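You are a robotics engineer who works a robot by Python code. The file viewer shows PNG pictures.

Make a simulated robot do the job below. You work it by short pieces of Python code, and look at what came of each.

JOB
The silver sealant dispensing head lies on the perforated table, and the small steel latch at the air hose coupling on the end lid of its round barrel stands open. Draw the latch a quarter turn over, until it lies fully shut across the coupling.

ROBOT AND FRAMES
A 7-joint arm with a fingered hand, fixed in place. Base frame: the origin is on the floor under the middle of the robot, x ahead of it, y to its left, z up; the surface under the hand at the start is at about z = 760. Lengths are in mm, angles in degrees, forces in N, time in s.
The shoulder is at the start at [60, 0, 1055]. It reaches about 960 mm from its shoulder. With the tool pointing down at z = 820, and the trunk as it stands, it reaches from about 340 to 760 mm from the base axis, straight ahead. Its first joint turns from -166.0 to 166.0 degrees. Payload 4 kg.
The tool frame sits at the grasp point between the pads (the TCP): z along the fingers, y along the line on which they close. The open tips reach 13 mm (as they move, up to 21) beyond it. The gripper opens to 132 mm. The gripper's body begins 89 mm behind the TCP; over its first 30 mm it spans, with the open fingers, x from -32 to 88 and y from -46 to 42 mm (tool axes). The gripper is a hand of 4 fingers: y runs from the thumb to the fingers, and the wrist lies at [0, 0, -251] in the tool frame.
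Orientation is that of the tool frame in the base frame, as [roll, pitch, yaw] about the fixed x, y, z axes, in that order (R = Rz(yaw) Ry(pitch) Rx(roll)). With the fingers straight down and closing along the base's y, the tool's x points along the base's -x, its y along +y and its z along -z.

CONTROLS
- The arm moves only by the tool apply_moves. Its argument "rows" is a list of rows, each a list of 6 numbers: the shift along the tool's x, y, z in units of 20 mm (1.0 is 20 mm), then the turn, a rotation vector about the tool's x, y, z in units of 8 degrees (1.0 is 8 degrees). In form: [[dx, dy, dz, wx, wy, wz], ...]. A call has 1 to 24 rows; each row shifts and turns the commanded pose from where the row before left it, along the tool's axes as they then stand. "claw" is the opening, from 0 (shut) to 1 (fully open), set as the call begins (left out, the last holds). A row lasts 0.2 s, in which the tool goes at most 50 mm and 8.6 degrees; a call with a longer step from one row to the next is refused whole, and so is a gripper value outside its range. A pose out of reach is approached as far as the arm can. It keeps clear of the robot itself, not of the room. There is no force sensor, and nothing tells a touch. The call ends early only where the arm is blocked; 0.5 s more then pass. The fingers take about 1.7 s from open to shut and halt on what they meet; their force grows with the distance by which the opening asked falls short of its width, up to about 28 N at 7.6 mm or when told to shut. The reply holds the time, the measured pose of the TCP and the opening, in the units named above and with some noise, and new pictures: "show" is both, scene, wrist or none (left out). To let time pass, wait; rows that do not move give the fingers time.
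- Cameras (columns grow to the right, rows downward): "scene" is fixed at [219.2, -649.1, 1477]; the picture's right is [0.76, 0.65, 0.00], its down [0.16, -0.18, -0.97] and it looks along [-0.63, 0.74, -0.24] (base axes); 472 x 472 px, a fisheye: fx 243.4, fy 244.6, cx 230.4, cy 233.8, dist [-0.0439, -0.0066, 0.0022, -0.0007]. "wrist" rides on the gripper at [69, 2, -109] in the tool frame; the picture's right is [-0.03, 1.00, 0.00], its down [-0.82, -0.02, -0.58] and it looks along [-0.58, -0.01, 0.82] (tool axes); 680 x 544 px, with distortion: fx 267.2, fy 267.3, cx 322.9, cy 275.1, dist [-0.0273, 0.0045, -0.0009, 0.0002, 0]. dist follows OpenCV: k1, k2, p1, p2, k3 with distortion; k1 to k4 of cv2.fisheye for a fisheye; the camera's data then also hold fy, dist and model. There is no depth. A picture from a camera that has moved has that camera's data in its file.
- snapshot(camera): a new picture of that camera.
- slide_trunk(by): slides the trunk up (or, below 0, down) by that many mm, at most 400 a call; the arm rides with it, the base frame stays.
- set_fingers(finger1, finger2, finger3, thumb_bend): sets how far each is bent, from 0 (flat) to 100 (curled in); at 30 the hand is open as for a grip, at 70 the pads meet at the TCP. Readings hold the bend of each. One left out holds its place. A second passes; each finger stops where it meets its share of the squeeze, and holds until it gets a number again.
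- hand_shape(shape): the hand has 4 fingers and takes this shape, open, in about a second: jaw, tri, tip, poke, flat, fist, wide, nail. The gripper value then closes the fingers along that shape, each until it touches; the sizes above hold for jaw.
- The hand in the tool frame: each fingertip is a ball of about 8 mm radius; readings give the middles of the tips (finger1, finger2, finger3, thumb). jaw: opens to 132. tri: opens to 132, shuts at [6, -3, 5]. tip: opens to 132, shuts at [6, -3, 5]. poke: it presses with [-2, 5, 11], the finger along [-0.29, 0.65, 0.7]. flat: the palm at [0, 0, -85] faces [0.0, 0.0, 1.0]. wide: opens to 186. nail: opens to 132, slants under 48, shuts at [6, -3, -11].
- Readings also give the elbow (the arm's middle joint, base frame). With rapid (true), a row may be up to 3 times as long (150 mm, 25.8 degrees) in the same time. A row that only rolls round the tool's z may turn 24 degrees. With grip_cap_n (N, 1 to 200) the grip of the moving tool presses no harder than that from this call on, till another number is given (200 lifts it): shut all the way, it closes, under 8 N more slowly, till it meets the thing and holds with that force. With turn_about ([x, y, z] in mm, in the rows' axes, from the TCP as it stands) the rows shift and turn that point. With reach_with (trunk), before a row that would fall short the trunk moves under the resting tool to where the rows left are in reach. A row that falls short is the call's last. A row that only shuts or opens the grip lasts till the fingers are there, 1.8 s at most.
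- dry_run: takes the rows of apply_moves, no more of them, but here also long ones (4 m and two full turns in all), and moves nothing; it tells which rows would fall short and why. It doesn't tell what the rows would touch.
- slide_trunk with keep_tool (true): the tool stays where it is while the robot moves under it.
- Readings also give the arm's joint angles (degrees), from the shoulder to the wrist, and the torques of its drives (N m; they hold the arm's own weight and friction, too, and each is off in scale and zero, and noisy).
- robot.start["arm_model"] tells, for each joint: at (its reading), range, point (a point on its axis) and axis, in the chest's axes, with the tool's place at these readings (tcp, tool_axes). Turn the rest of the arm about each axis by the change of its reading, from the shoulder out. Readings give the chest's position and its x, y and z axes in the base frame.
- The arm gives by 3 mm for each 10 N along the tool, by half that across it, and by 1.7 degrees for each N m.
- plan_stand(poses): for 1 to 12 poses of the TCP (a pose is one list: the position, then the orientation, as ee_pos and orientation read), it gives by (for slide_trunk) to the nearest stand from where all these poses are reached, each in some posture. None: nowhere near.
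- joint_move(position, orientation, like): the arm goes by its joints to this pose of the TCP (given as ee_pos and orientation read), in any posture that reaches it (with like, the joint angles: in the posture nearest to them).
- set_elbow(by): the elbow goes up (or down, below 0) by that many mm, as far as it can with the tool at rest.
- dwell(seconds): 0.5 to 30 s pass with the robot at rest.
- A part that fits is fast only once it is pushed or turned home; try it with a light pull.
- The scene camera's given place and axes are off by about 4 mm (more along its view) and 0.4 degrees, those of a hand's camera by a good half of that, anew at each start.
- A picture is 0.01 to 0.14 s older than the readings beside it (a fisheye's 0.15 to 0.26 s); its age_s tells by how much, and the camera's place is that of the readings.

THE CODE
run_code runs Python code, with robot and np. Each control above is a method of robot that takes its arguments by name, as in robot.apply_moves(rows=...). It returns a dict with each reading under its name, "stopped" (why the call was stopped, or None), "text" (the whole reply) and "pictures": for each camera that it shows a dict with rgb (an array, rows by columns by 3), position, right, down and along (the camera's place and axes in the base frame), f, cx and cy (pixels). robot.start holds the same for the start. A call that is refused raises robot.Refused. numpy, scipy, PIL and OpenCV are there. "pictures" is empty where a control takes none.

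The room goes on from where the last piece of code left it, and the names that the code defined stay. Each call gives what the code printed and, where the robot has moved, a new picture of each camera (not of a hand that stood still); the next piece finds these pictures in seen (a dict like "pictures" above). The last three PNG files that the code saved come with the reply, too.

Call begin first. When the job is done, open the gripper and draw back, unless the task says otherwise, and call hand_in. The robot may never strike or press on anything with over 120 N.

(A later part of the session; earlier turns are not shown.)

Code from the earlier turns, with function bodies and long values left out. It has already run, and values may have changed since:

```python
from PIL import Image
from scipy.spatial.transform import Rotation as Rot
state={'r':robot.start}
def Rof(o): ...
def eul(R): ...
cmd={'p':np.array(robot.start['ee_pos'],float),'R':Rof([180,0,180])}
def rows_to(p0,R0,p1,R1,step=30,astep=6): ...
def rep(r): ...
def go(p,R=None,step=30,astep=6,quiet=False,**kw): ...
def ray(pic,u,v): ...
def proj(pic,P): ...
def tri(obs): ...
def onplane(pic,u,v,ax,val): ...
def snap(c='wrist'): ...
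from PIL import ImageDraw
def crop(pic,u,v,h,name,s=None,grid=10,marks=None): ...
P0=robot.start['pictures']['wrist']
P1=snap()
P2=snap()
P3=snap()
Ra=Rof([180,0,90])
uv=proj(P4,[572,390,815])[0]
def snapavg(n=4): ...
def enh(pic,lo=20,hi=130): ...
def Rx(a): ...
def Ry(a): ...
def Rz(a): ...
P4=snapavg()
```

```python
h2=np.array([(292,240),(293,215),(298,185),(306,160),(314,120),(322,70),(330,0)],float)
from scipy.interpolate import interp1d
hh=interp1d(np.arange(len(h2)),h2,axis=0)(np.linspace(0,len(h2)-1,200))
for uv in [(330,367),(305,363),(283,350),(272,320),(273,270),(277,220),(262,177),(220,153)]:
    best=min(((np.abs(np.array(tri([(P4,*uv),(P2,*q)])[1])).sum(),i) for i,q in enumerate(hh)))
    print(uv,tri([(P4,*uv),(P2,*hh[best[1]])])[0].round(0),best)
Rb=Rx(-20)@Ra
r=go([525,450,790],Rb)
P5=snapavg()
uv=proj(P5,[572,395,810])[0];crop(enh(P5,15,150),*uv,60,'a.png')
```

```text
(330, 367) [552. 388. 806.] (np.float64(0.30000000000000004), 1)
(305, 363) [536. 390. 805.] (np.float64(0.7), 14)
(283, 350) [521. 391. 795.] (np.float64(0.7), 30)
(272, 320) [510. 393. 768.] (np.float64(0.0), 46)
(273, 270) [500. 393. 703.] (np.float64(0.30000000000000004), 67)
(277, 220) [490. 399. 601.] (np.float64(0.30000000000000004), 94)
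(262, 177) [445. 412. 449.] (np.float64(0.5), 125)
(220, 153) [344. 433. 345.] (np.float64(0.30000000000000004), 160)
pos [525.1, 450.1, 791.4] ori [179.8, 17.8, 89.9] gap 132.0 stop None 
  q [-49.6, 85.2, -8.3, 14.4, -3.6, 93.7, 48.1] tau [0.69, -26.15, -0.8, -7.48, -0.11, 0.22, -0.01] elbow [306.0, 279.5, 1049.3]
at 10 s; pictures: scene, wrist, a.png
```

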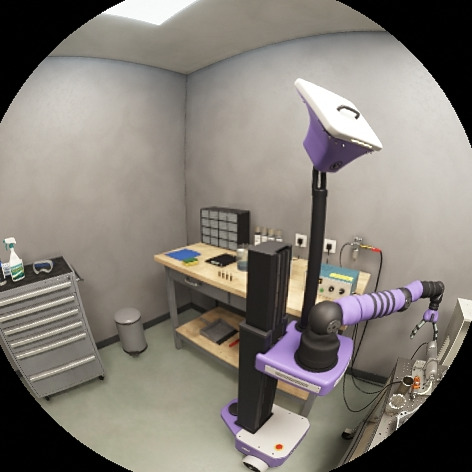

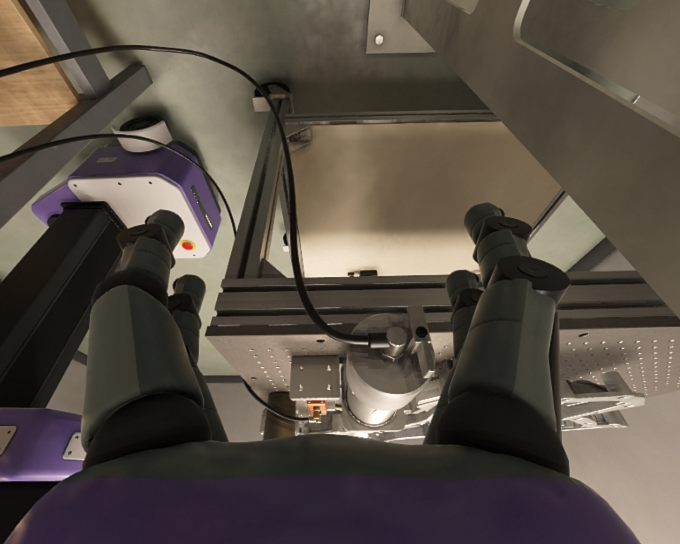

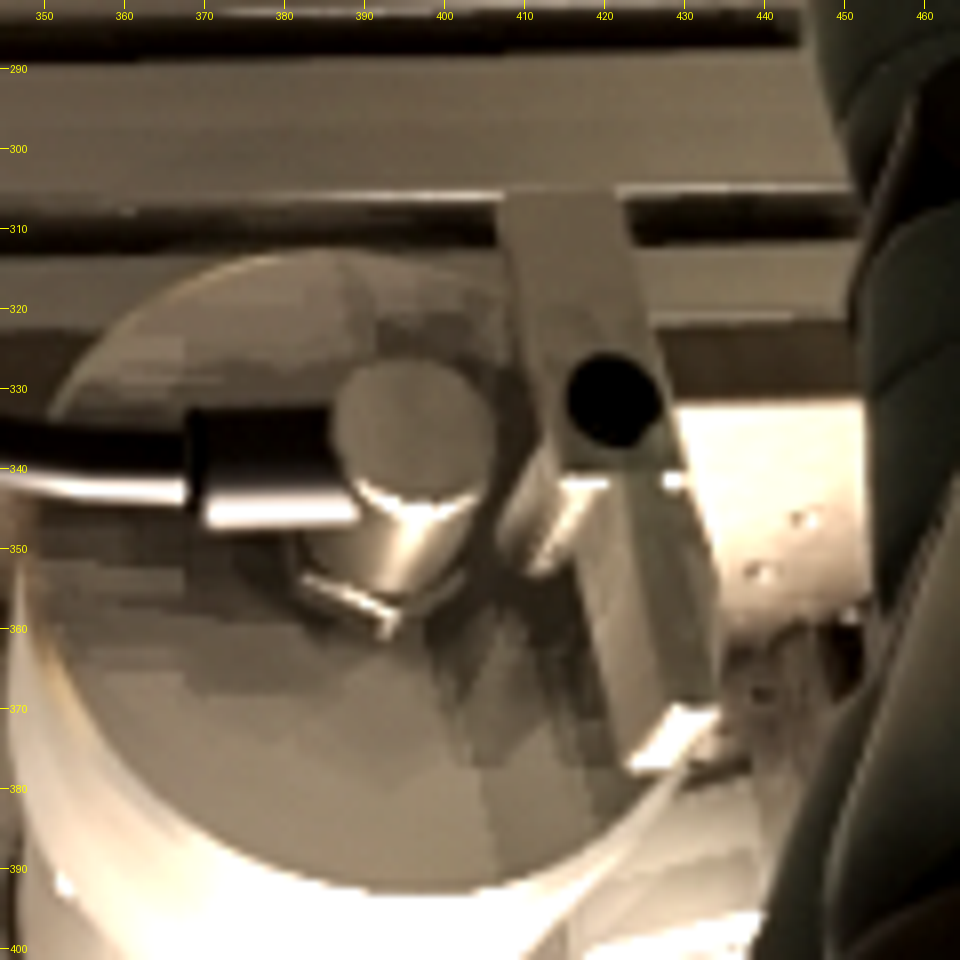

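```python
np.set_printoptions(precision=1,suppress=True)
F={'screw':[(P4,381.3,354.8),(P5,421,331.5),(P3,371.7,254)],
'coupling':[(P4,358,360.3),(P5,396,335),(P3,358.7,256.5)],
'tab out L':[(P4,386,389),(P5,428.5,370),(P3,374,264.3)],
'tab out R':[(P4,392,389),(P5,434.5,370),(P3,377,264.5)],
'tab in L':[(P4,384.5,402.5),(P5,423,377.5),(P3,371.5,275.5)],
'tab in R':[(P4,389.7,402.5),(P5,429,377.5),(P3,374.5,275.7)],
'blade L':[(P4,369,332.5),(P5,406.5,305.5),(P3,365.5,246.3)],
'blade R':[(P4,384.5,332.5),(P5,421.5,305),(P3,373.5,247)],
'heel L':[(P4,374.5,363.5),(P5,414.3,341.3)],
'heel R':[(P4,390.5,363.5),(P5,430,341)],
'hex':[(P4,358.3,393),(P5,392.7,361),(P3,355.5,277)],
}
for k,o in F.items(): print(k,*tri(o))
print(tri(F['tab out L']+[(P2,301,265),(P1,443,252.5)]))
print(tri(F['tab in L']+[(P2,292,265.5),(P1,434,253)]))
```

```text
screw [582.6 398.7 805. ] [array([-1.2, -0.9]), array([1.7, 0.4]), array([-0.3,  0.4])]
coupling [568.9 393.1 804.4] [array([-0.8, -1. ]), array([1.9, 0.5]), array([-0.6,  0.3])]
tab out L [581.  400.2 828.4] [array([-1.2, -1.3]), array([1.9, 0.7]), array([-0.4,  0.4])]
tab out R [584.1 400.5 828.7] [array([-1.3, -1.4]), array([1.9, 0.7]), array([-0.3,  0.4])]
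tab in L [581.9 386.1 828.4] [array([-0.9, -0.9]), array([1.7, 0.5]), array([-0.5,  0.3])]
tab in R [585.  386.6 828.6] [array([-0.4, -1. ]), array([1.3, 0.6]), array([-0.5,  0.2])]
blade L [578.1 397.1 785.7] [array([-0.7, -0.3]), array([ 1.8, -0. ]), array([-0.6,  0.2])]
blade R [587.9 397.6 785.9] [array([-1.5, -0.8]), array([2.1, 0.1]), array([-0.3,  0.4])]
heel L [578.7 393.2 808.2] [array([-0.7,  0.5]), array([ 0.8, -0.5])]
heel R [588.6 392.5 807.9] [array([-0.8,  0.6]), array([ 0.9, -0.5])]
hex [569.4 371.3 813.2] [array([-0.7, -1.1]), array([1.6, 0.6]), array([-0.5,  0.3])]
(array([581.6, 400.7, 829.2]), [array([ 0.2, -0.6]), array([3.5, 1.7]), array([0.4, 0.4]), array([-0.5, -1.5]), array([ 0.4, -0.1])])
(array([582.2, 387.2, 829.4]), [array([ 0.2, -0.3]), array([3.1, 1.7]), array([0.2, 0. ]), array([-0.4, -1.4]), array([0.1, 0. ])])
at 10 s; pictures: none, as the robot has not moved
```

```python
r=go([540,455,880],Ra)
r=robot.hand_shape(shape='poke'); print(r['text'])
P6=snapavg()
Image.fromarray(P6['rgb']).resize((1360,1088),Image.LANCZOS).save('w.png')
```

```text
pos [542.4, 454.1, 883.4] ori [179.9, -2.2, 90.0] gap 132.0 stop None 
  q [-43.4, 58.0, -1.8, 53.4, 3.3, 67.1, 41.2] tau [0.8, -24.22, -0.4, -8.13, 0.15, 0.03, -0.02] elbow [302.2, 226.3, 1218.6]
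clock: 12.9
ee_pos: [542.5, 454.0, 883.5]
orientation: [179.9, -2.2, 90.0]
finger_gap: 0.0
shape: poke
bend: [81.0, 80.0, 80.0, 32.0]
fingertips: [[17.3, 8.4, -30.7], [-18.3, 9.4, -31.2], [-18.0, -10.2, -30.5], [1.0, 1.5, 5.2]]
joint angles: [-43.4, 58.0, -1.8, 53.3, 3.3, 67.2, 41.3]
joint torques: [0.51, -24.19, -0.47, -7.99, 0.1, -0.04, -0.04]
elbow: [302.2, 226.3, 1218.6]
trunk travel left (down, up): [-500.0, 90.0]
chest position: [1.3, -0.2, 1054.3]
chest axes: [[1.0, 0.0, -0.0002], [0.0, 1.0, -0.0001], [0.0002, 0.0001, 1.0]]
at 13 s; pictures: scene, wrist, w.png
```

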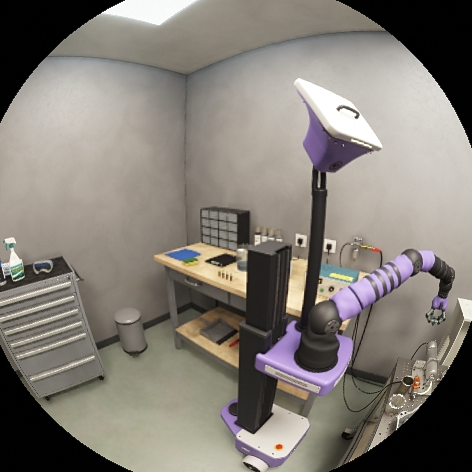

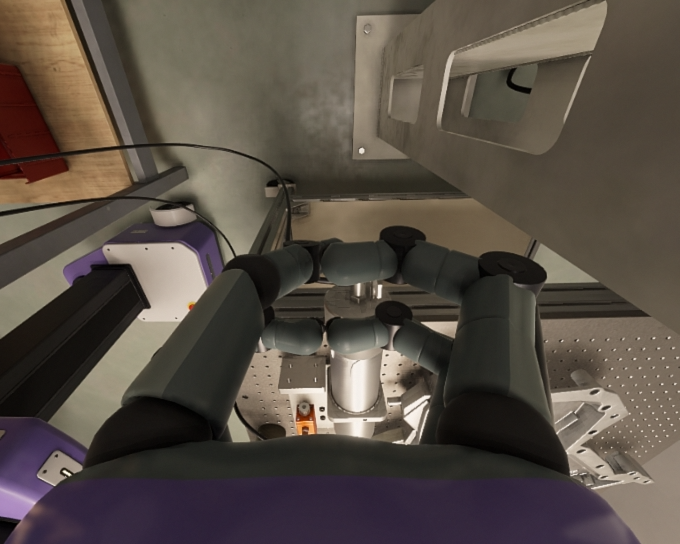

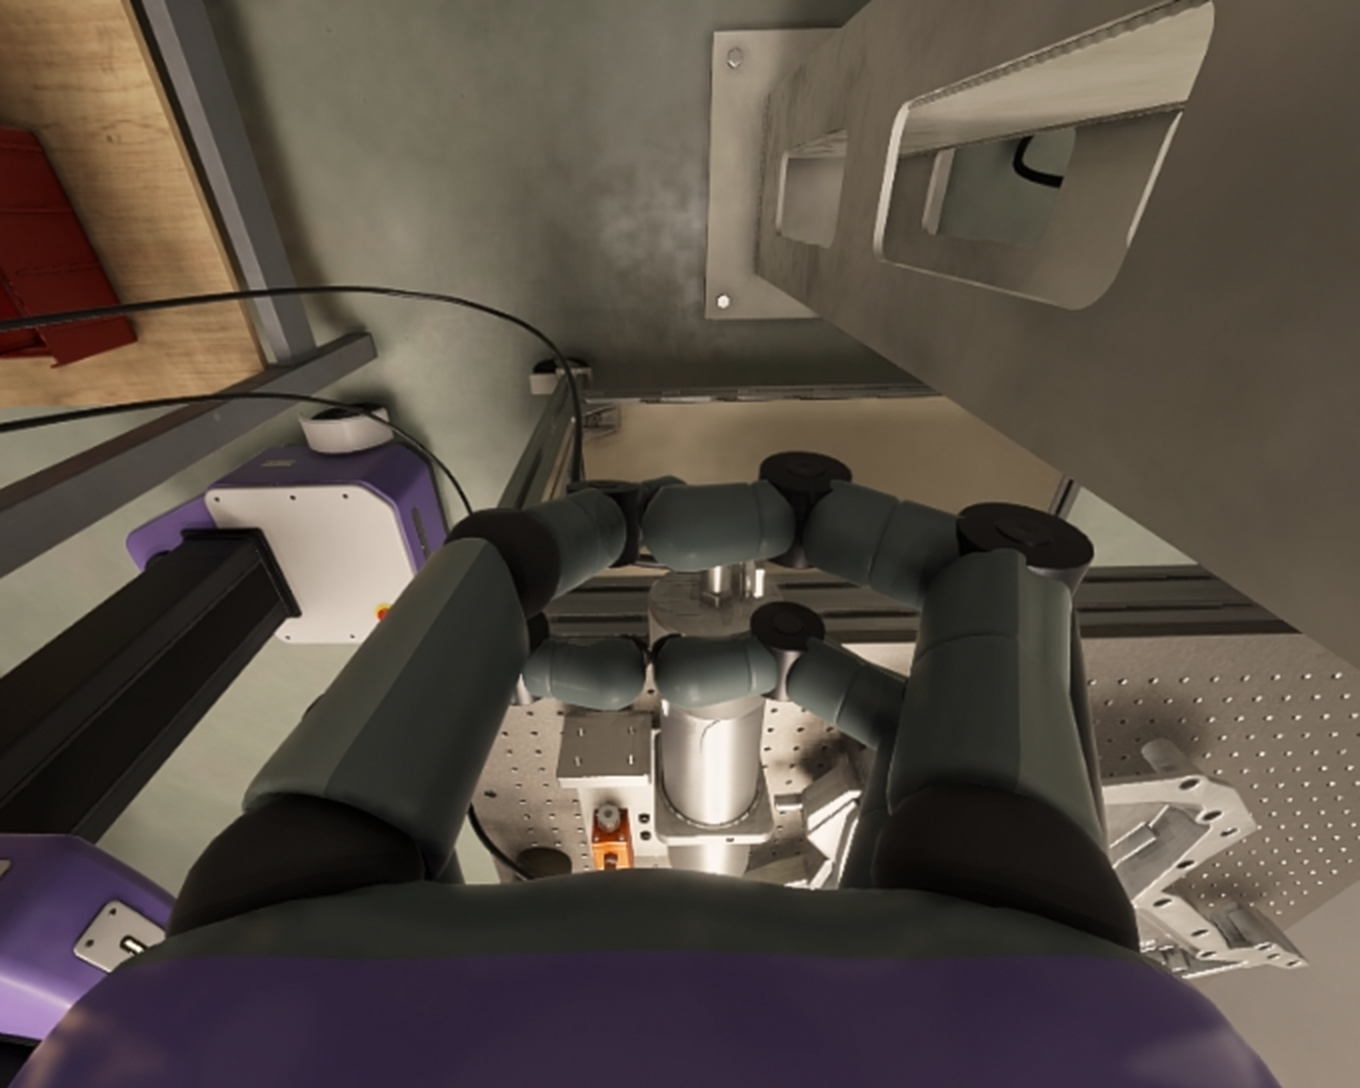

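```python
def sync(r):
    cmd['p']=np.array(r['ee_pos'],float); cmd['R']=Rof(r['orientation'])
sync(r)
r=go([550,440,880],Ra)
r=robot.set_fingers(finger1=42); print(r['text'])
P6=snapavg()
Image.fromarray(P6['rgb']).resize((1360,1088),Image.LANCZOS).save('w.png')
tipw=lambda r,i=3: np.array(r['ee_pos'])+Rof(r['orientation'])@np.array(r['fingertips'][i])
print(tipw(r),proj(P6,tipw(r)))
m=proj(P6,[tipw(r),[582.6,398.7,805],[568.9,393.1,804.4],[581,400.2,828.4],[585,386.6,828.6]])
crop(enh(P6,10,150),*m[0],60,'a.png',marks=m)
```

```text
pos [550.1, 439.1, 877.2] ori [-179.9, -0.3, 90.1] gap 0.0 stop None 
  q [-42.7, 58.9, -2.4, 52.4, 2.6, 68.6, 40.6] tau [0.65, -24.76, -0.35, -7.6, 0.03, -0.17, -0.07] elbow [307.6, 226.4, 1213.2]
clock: 14.8
ee_pos: [550.0, 439.2, 877.4]
orientation: [-179.9, -0.3, 90.1]
finger_gap: 19.5
shape: fingers
bend: [68.0, 81.0, 81.0, 31.0]
fingertips: [[17.8, 21.6, -13.2], [-17.4, 11.0, -33.3], [-17.7, -11.3, -32.4], [0.1, -0.6, 4.6]]
joint angles: [-42.8, 58.8, -2.4, 52.4, 2.5, 68.6, 40.6]
joint torques: [0.51, -24.2, -0.58, -7.9, 0.09, -0.09, -0.06]
elbow: [307.4, 225.4, 1214.1]
trunk travel left (down, up): [-500.0, 90.0]
chest position: [1.3, -0.2, 1054.3]
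chest axes: [[1.0, 0.0, -0.0002], [0.0, 1.0, -0.0001], [0.0002, 0.0001, 1.0]]
[549.4 439.3 872.8] [[323.3 252.8]]
at 15 s; pictures: scene, wrist, w.png, a.png
```

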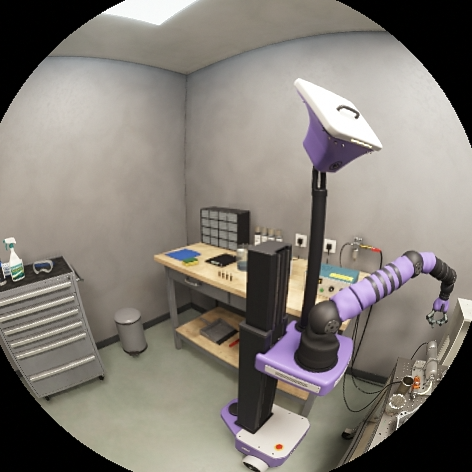

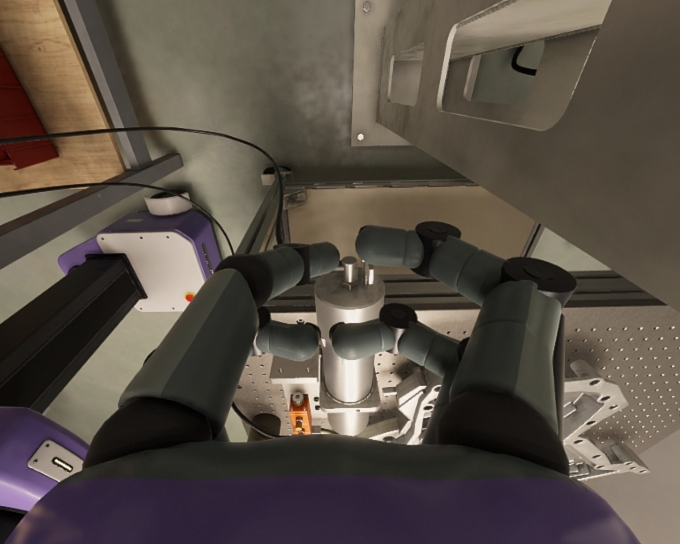

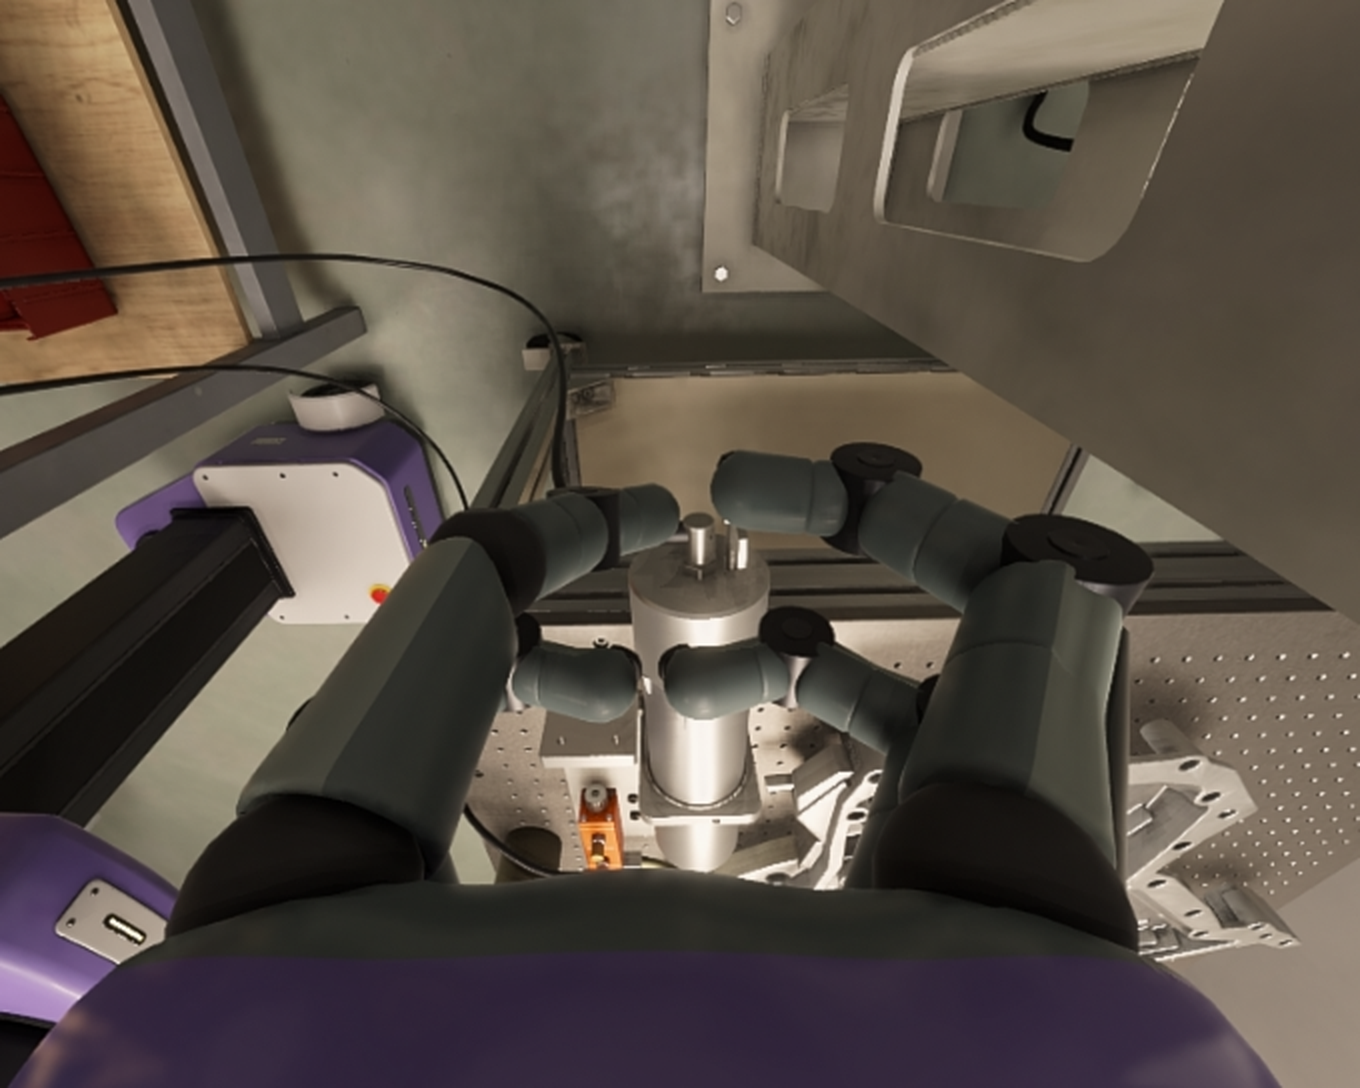

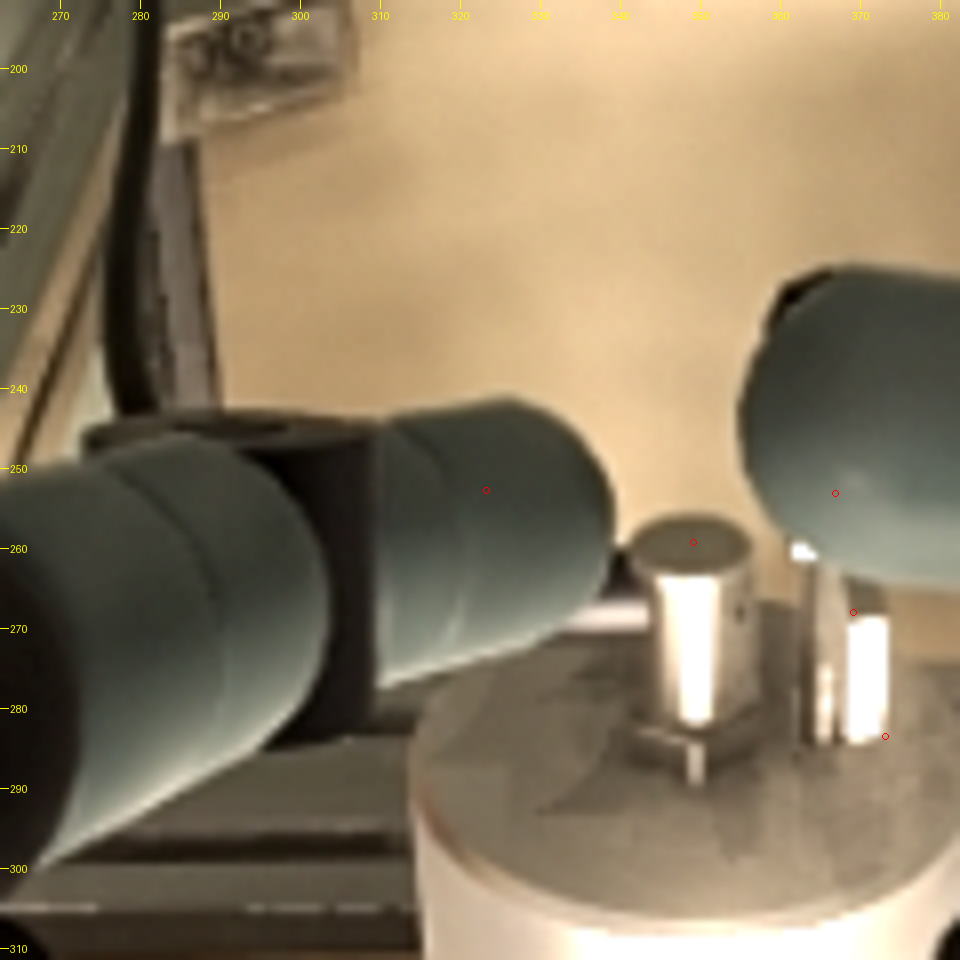

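```python
r=robot.set_fingers(finger1=45)
r=robot.dwell(seconds=1.5); print(r['bend'],r['fingertips'])
def look(name='a.png',h=60,n=3,c=None):
    P=snapavg(n); r=robot.snapshot(camera='wrist')
    m=proj(P,[[582.6,398.7,805],[568.9,393.1,804.4],[581,400.2,828.4],[585,386.6,828.6]])
    cc=proj(P,[580,395,815])[0] if c is None else c
    crop(enh(P,10,150),*cc,h,name,marks=m); return P
r=go([566,394,860],Ra,step=15)
print(tipw(r),r['fingertips'])
P7=look()
```

```text
[45.0, 81.0, 81.0, 31.0] [[17.7, 49.1, 4.6], [-17.4, 11.0, -33.3], [-17.7, -11.3, -32.4], [0.1, -0.6, 4.6]]
pos [564.7, 395.1, 857.1] ori [-179.9, -0.4, 89.9] gap 37.1 stop None 
  q [-39.1, 56.7, -2.3, 60.5, 2.6, 62.7, 36.7] tau [0.26, -24.28, -0.56, -7.51, 0.14, -0.18, -0.06] elbow [316.3, 206.8, 1229.3]
[564.1 395.2 852.5] [[17.7, 49.1, 4.6], [-17.4, 11.0, -33.3], [-17.7, -11.3, -32.4], [0.1, -0.6, 4.6]]
at 19 s; pictures: scene, wrist, a.png
```

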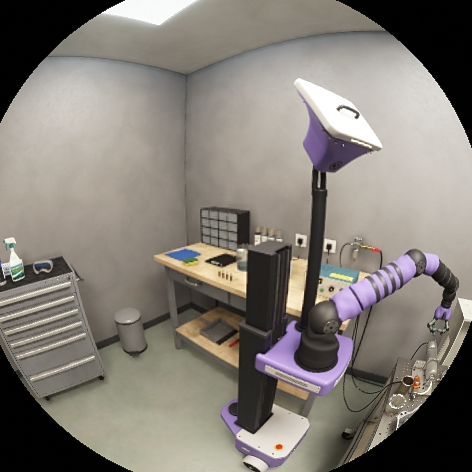

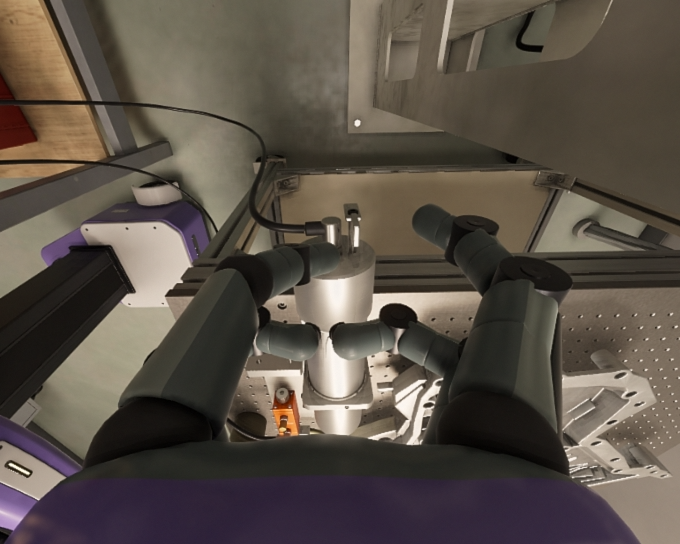

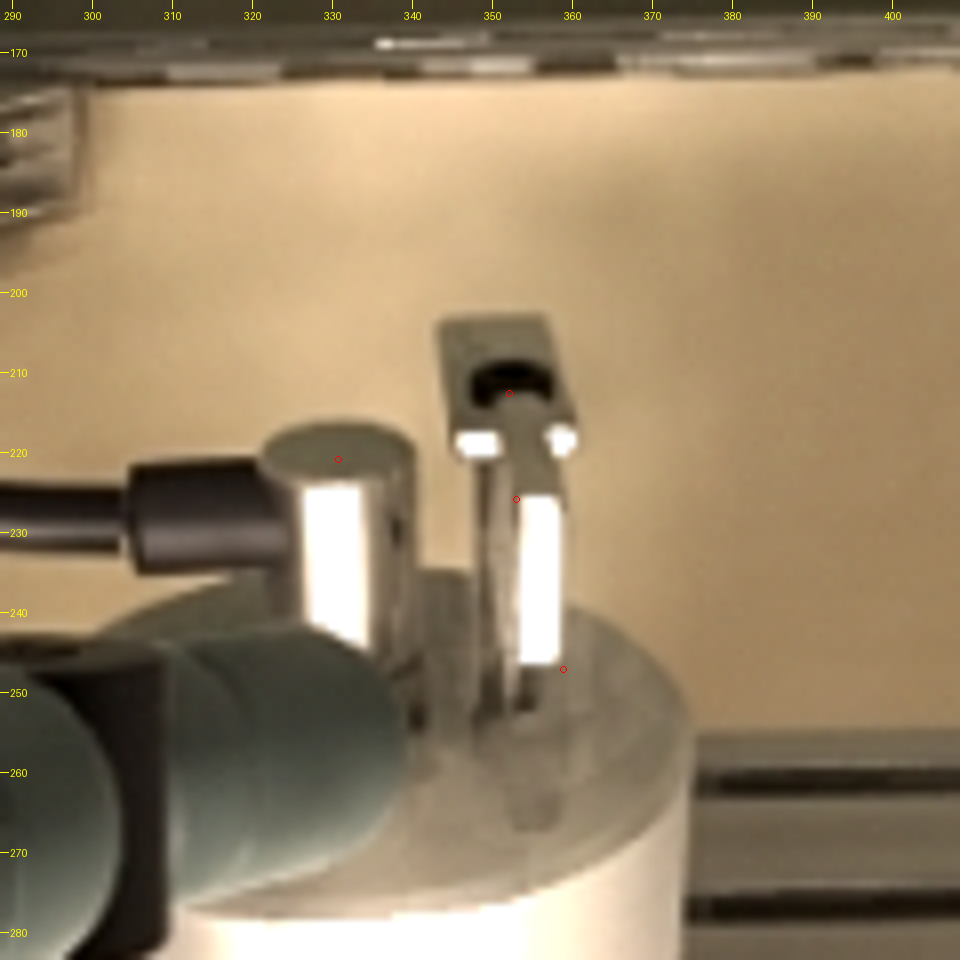

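```python
TIP=np.array([0.1,-0.6,4.6])
def tipnow():
    r=state['r']; return np.array(r['ee_pos'])+Rof(r['orientation'])@TIP
def tipgo(t,step=6,n=1):
    for i in range(n):
        d=np.array(t,float)-tipnow()
        r=go(cmd['p']+d,step=step,quiet=True)
    print('tip',tipnow(),'thumb',r['fingertips'][3],r['bend'],'tau',r['joint torques'],'cmd-meas',cmd['p']-r['ee_pos'])
    return r
r=tipgo([567,394.5,835]); r=tipgo([567,394.5,824],step=4)
P8=look()
```

```text
tip [568.4 393.9 836.9] thumb [0.1, -0.6, 4.6] [45.0, 81.0, 81.0, 31.0] tau [0.41, -23.33, -0.6, -7.73, 0.08, -0.06, -0.03] cmd-meas [-0.1 -0.5  1. ]
tip [565.8 395.  822.2] thumb [0.0, 1.0, 4.9] [45.0, 81.0, 81.0, 31.0] tau [0.7, -23.59, -0.57, -6.46, 0.01, -0.13, -0.06] cmd-meas [ 1.1 -1.1  2.8]
at 21 s; pictures: scene, wrist, a.png
```

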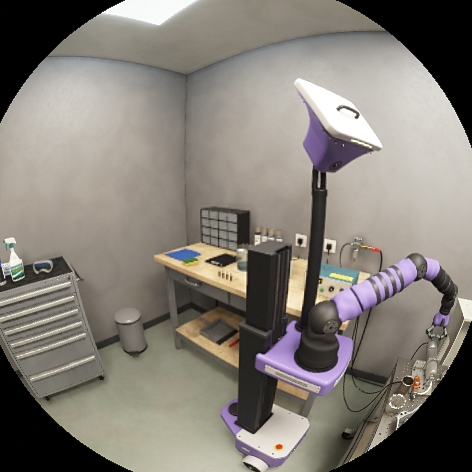

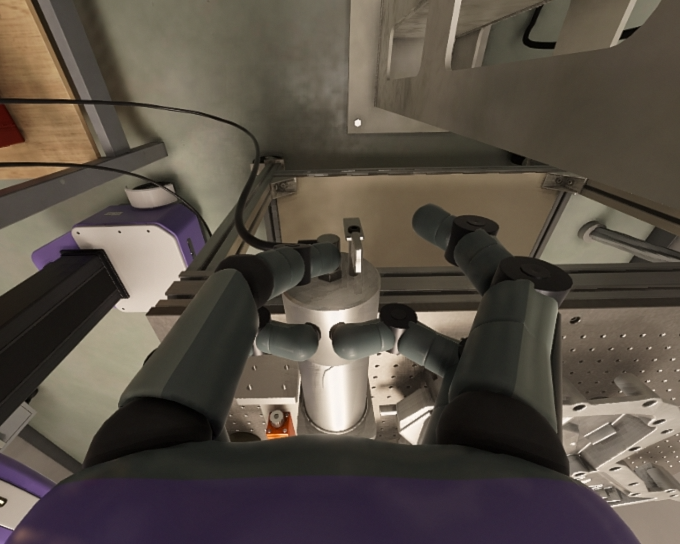

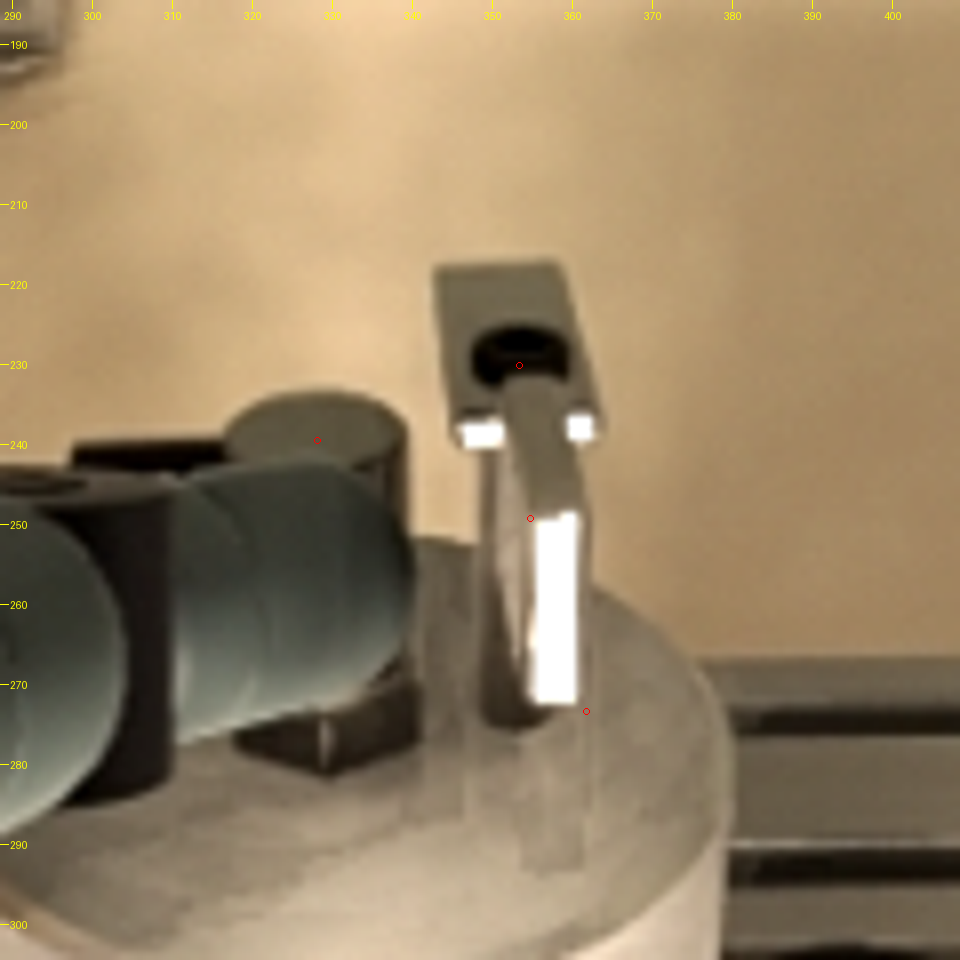

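```python
def arc(th,r=18.5,n=9.7,y=394.5):
    t=np.radians(th); return np.array([582.8+r*np.sin(t)-n*np.cos(t),y,805+r*np.cos(t)+n*np.sin(t)])
off=np.array([0.5,-0.8,1.8])+np.array([0.6,-0.1,4.6])   # command minus tip
def tipcmd(t,step=2.5):
    r=go(np.array(t)+off,step=step,quiet=True)
    print('aim',np.array(t),'tip',tipnow(),'thumb',r['fingertips'][3],r['bend'],'tau',r['joint torques'])
    return r
for th in [-10,0,10,20,30]: r=tipcmd(arc(th))
P9=look()
```

```text
aim [570.  394.5 821.5] tip [569.1 393.6 822.3] thumb [0.1, 0.1, 5.2] [45.0, 81.0, 81.0, 31.0] tau [1.95, -21.14, -1.68, -6.48, -0.33, -0.18, -0.08]
aim [573.1 394.5 823.5] tip [573.4 392.9 823. ] thumb [-0.3, -0.9, 5.7] [45.0, 81.0, 81.0, 31.0] tau [1.97, -22.24, -1.47, -7.35, -0.3, -0.31, -0.09]
aim [576.5 394.5 824.9] tip [577.5 393.7 824.6] thumb [0.3, 0.1, 6.3] [45.0, 81.0, 81.0, 31.0] tau [0.16, -24.81, -0.62, -7.26, 0.07, -0.19, 0.02]
aim [580.  394.5 825.7] tip [580.2 395.5 825.3] thumb [-0.3, -0.8, 6.1] [45.0, 81.0, 81.0, 31.0] tau [1.25, -24.61, -0.79, -8.21, -0.03, -0.27, -0.03]
aim [583.6 394.5 825.9] tip [583.6 393.5 825.6] thumb [-0.3, -0.8, 6.1] [45.0, 81.0, 81.0, 31.0] tau [1.47, -24.07, -1.11, -8.06, -0.14, -0.23, -0.06]
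at 25 s; pictures: scene, wrist, a.png
```

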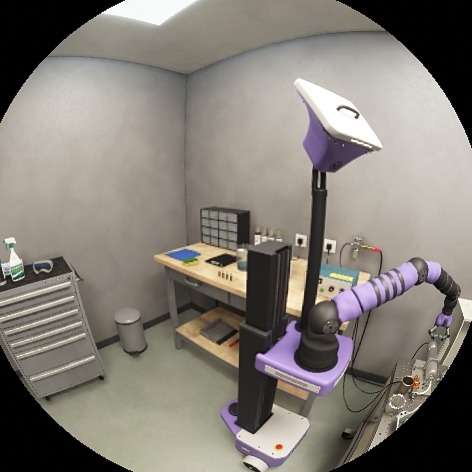

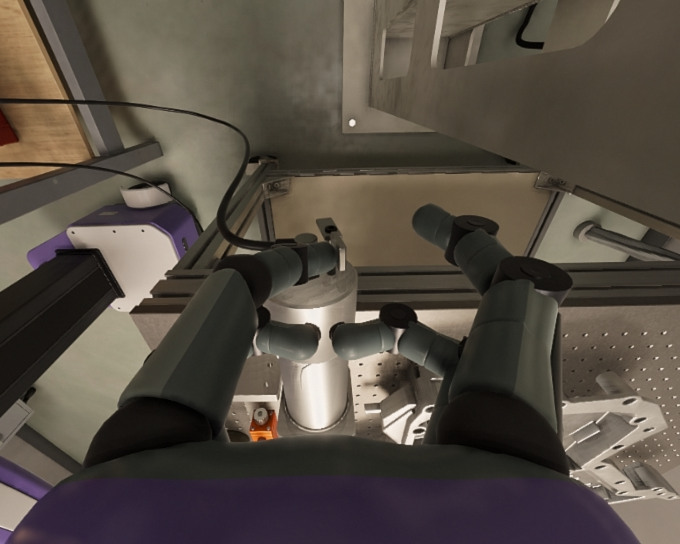

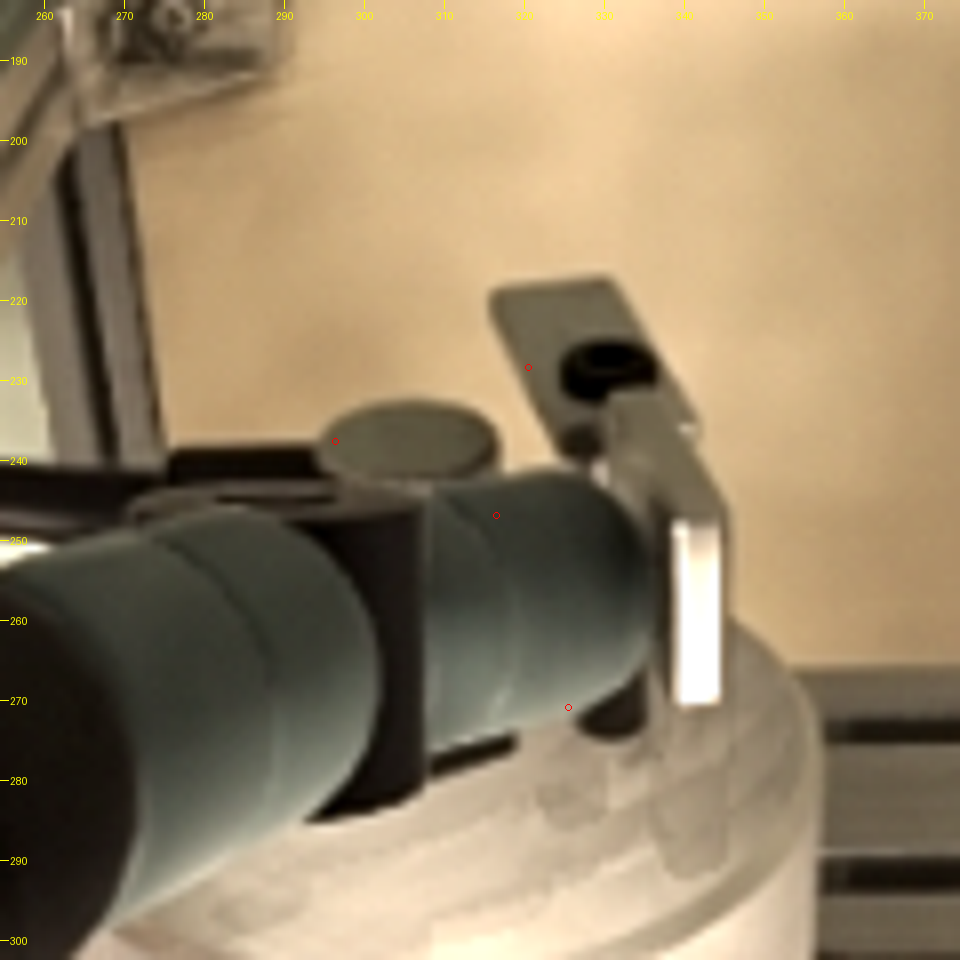

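```python
def side(ps,u0,v0,u1,v1,s,name,grid=20):
    ims=[]
    for p in ps:
        im=Image.fromarray(p['rgb']).crop((u0,v0,u1,v1)).resize(((u1-u0)*s,(v1-v0)*s),Image.BICUBIC); d=ImageDraw.Draw(im)
        for a in range((u0//grid+1)*grid,u1,grid): d.line([(a-u0+.5)*s,0,(a-u0+.5)*s,8],fill='red'); d.text(((a-u0)*s-8,10),str(a),fill='red')
        for a in range((v0//grid+1)*grid,v1,grid): d.line([0,(a-v0+.5)*s,8,(a-v0+.5)*s],fill='red'); d.text((10,(a-v0)*s-5),str(a),fill='red')
        ims.append(np.array(im))
    Image.fromarray(np.hstack(ims)).save(name)
side([P8,P9],230,340,420,445,4,'a.png')
print(onplane(P9,330.7,228.5,1,398.7),onplane(P8,353.5,229,1,398.7))
print(onplane(P9,306,237.5,1,393.1),onplane(P8,328,239,1,393.1))
print('tab',onplane(P9,341.5,247.5,1,400.3),onplane(P8,358,249,1,400.3))
print('blade',onplane(P9,323.3,218,1,397.4),onplane(P8,350.5,217.3,1,397.4))
crop(P0,400,200,90,'b.png',grid=20); crop(P1,290,220,90,'c.png',grid=20)
```

```text
[588.2 398.7 805.3] [582.8 398.7 803.5]
[574.3 393.1 804.4] [568.8 393.1 803.7]
tab [592.7 400.3 829.7] [582.5 400.3 828.4]
blade [584.1 397.4 787.6] [582.8 397.4 784.4]
at 25 s; pictures: a.png, b.png, c.png
```

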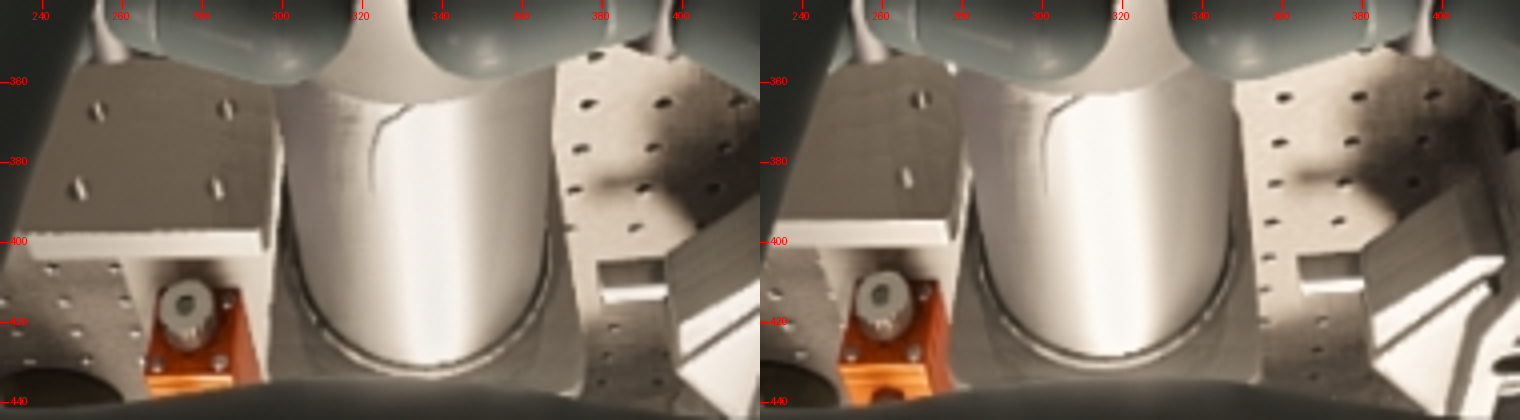

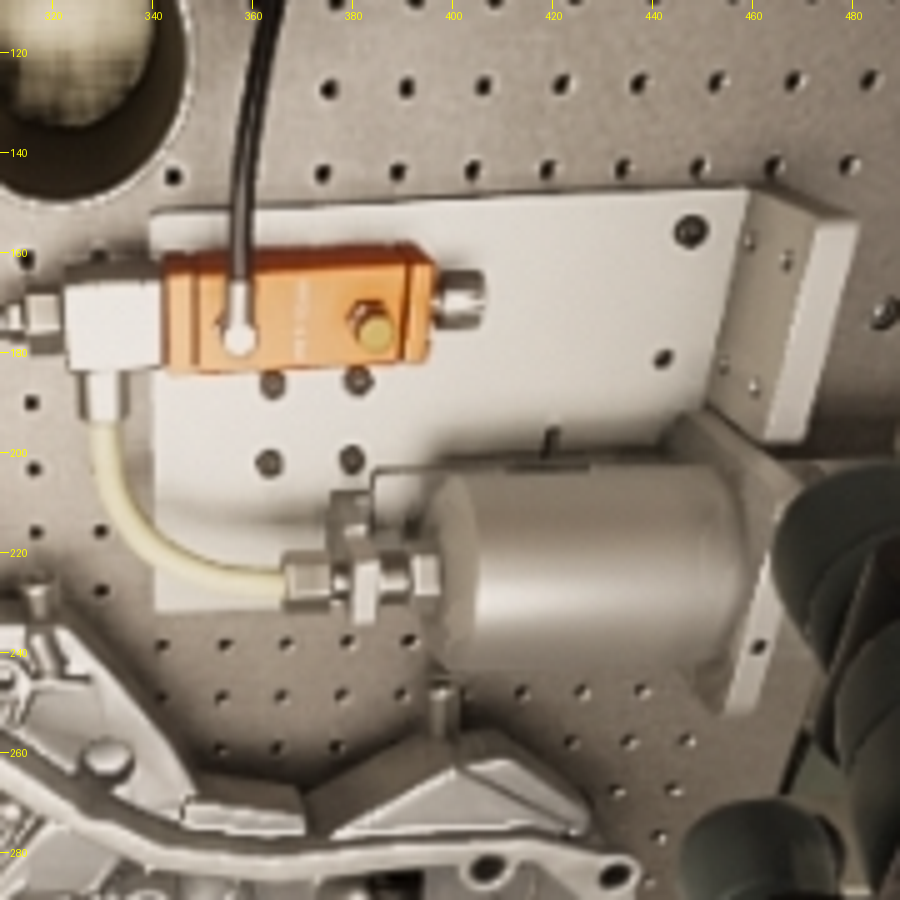

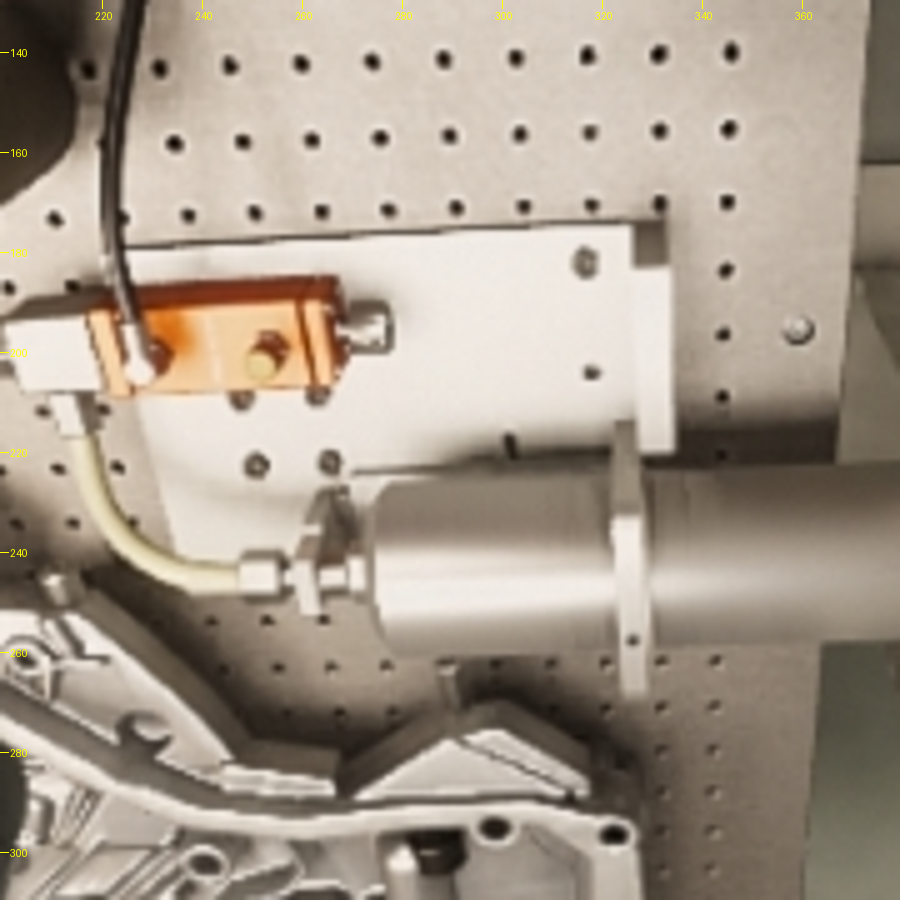

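```python
r=tipcmd([574,394.5,826])
P10=look()
r=tipcmd([572,394.5,875],step=10)
P11=look('b.png')
```

```text
aim [574.  394.5 826. ] tip [573.5 394.  825.9] thumb [0.2, -0.1, 6.5] [45.0, 81.0, 81.0, 31.0] tau [0.68, -24.04, -0.52, -7.76, 0.09, 0.01, -0.07]
aim [572.  394.5 875. ] tip [573.2 393.6 875.7] thumb [0.2, -0.1, 6.5] [45.0, 81.0, 81.0, 31.0] tau [0.05, -23.29, -0.5, -7.91, 0.11, 0.0, 0.02]
at 27 s; pictures: scene, wrist, a.png, b.png
```

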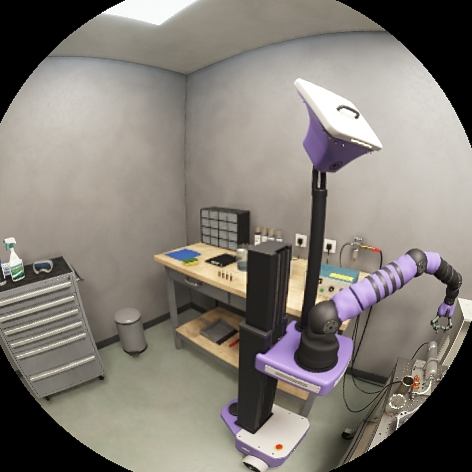

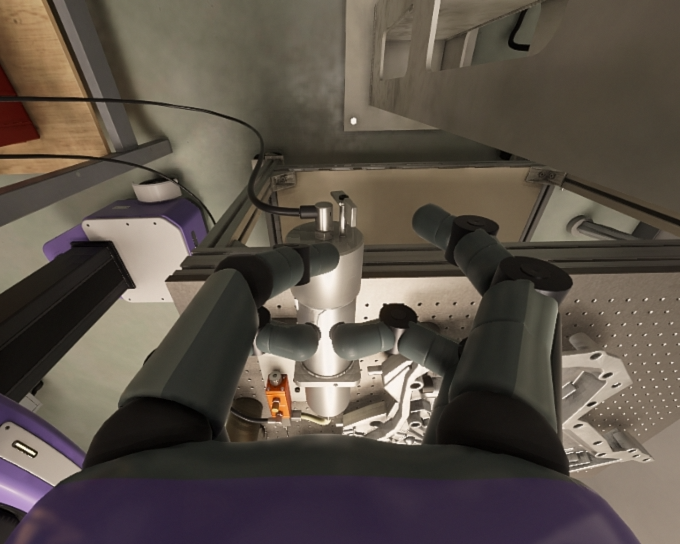

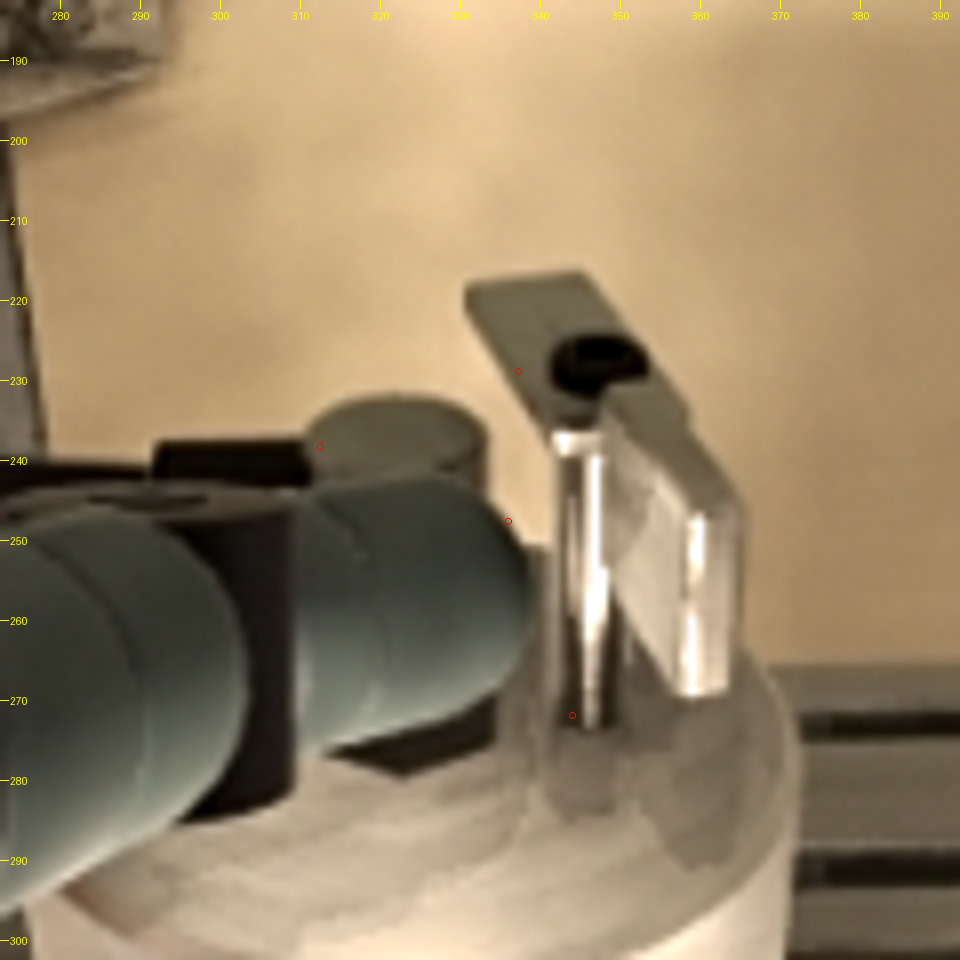

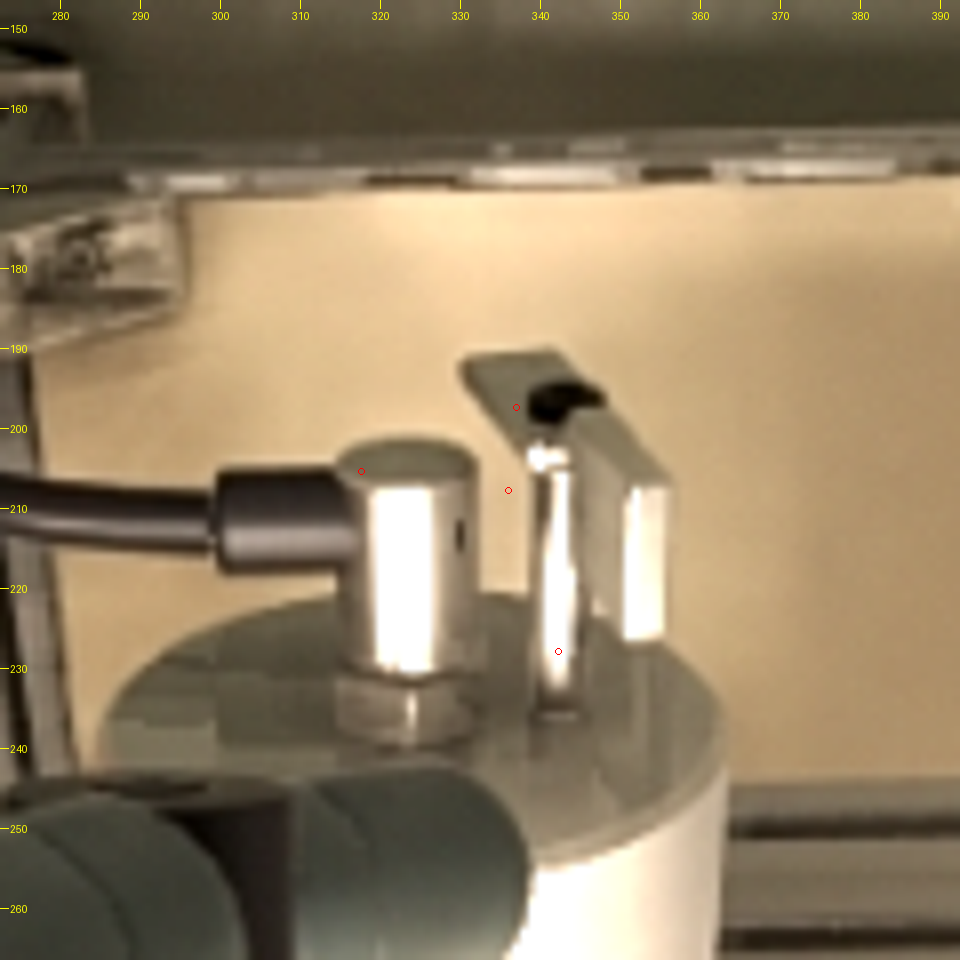

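```python
print('screw',tri([(P10,347.5,228.2),(P11,343.3,196.8)]),onplane(P10,347.5,228.2,1,398.7))
print('coupling',tri([(P10,322,237),(P11,323.2,204.3)]),onplane(P10,322,237,1,393.1))
print('tab outL',tri([(P10,358.7,246.8),(P11,350.5,207.3)]),onplane(P10,358.7,246.8,1,400.2))
print('tab inL',tri([(P10,357,269.5),(P11,350.3,226.5)]))
r=tipcmd([572,450,860],step=15)
r=tipcmd([572,465,815],step=15)
P12=look()
```

```text
screw (array([587.3, 399.9, 807.3]), [array([-1.1,  0.2]), array([ 0.8, -0.2])]) [588.2 398.7 804.4]
coupling (array([573.5, 393.8, 804.4]), [array([-1.3, -0. ]), array([1., 0.])]) [574.2 393.1 803.1]
tab outL (array([590.5, 401.1, 830.1]), [array([-1.7,  0.4]), array([ 1.3, -0.3])]) [591.6 400.2 828.1]
tab inL (array([590.8, 387.3, 828. ]), [array([-1.2,  0.2]), array([ 0.9, -0.2])])
aim [572 450 860] tip [570.7 447.4 859.1] thumb [0.2, -0.1, 6.5] [45.0, 81.0, 81.0, 31.0] tau [0.61, -24.65, -0.39, -8.13, 0.16, 0.01, 0.0]
aim [572 465 815] tip [571.9 464.7 814.5] thumb [0.2, -0.1, 6.5] [45.0, 81.0, 81.0, 31.0] tau [0.93, -26.44, -0.49, -7.54, 0.11, -0.16, -0.09]
at 30 s; pictures: scene, wrist, a.png
```

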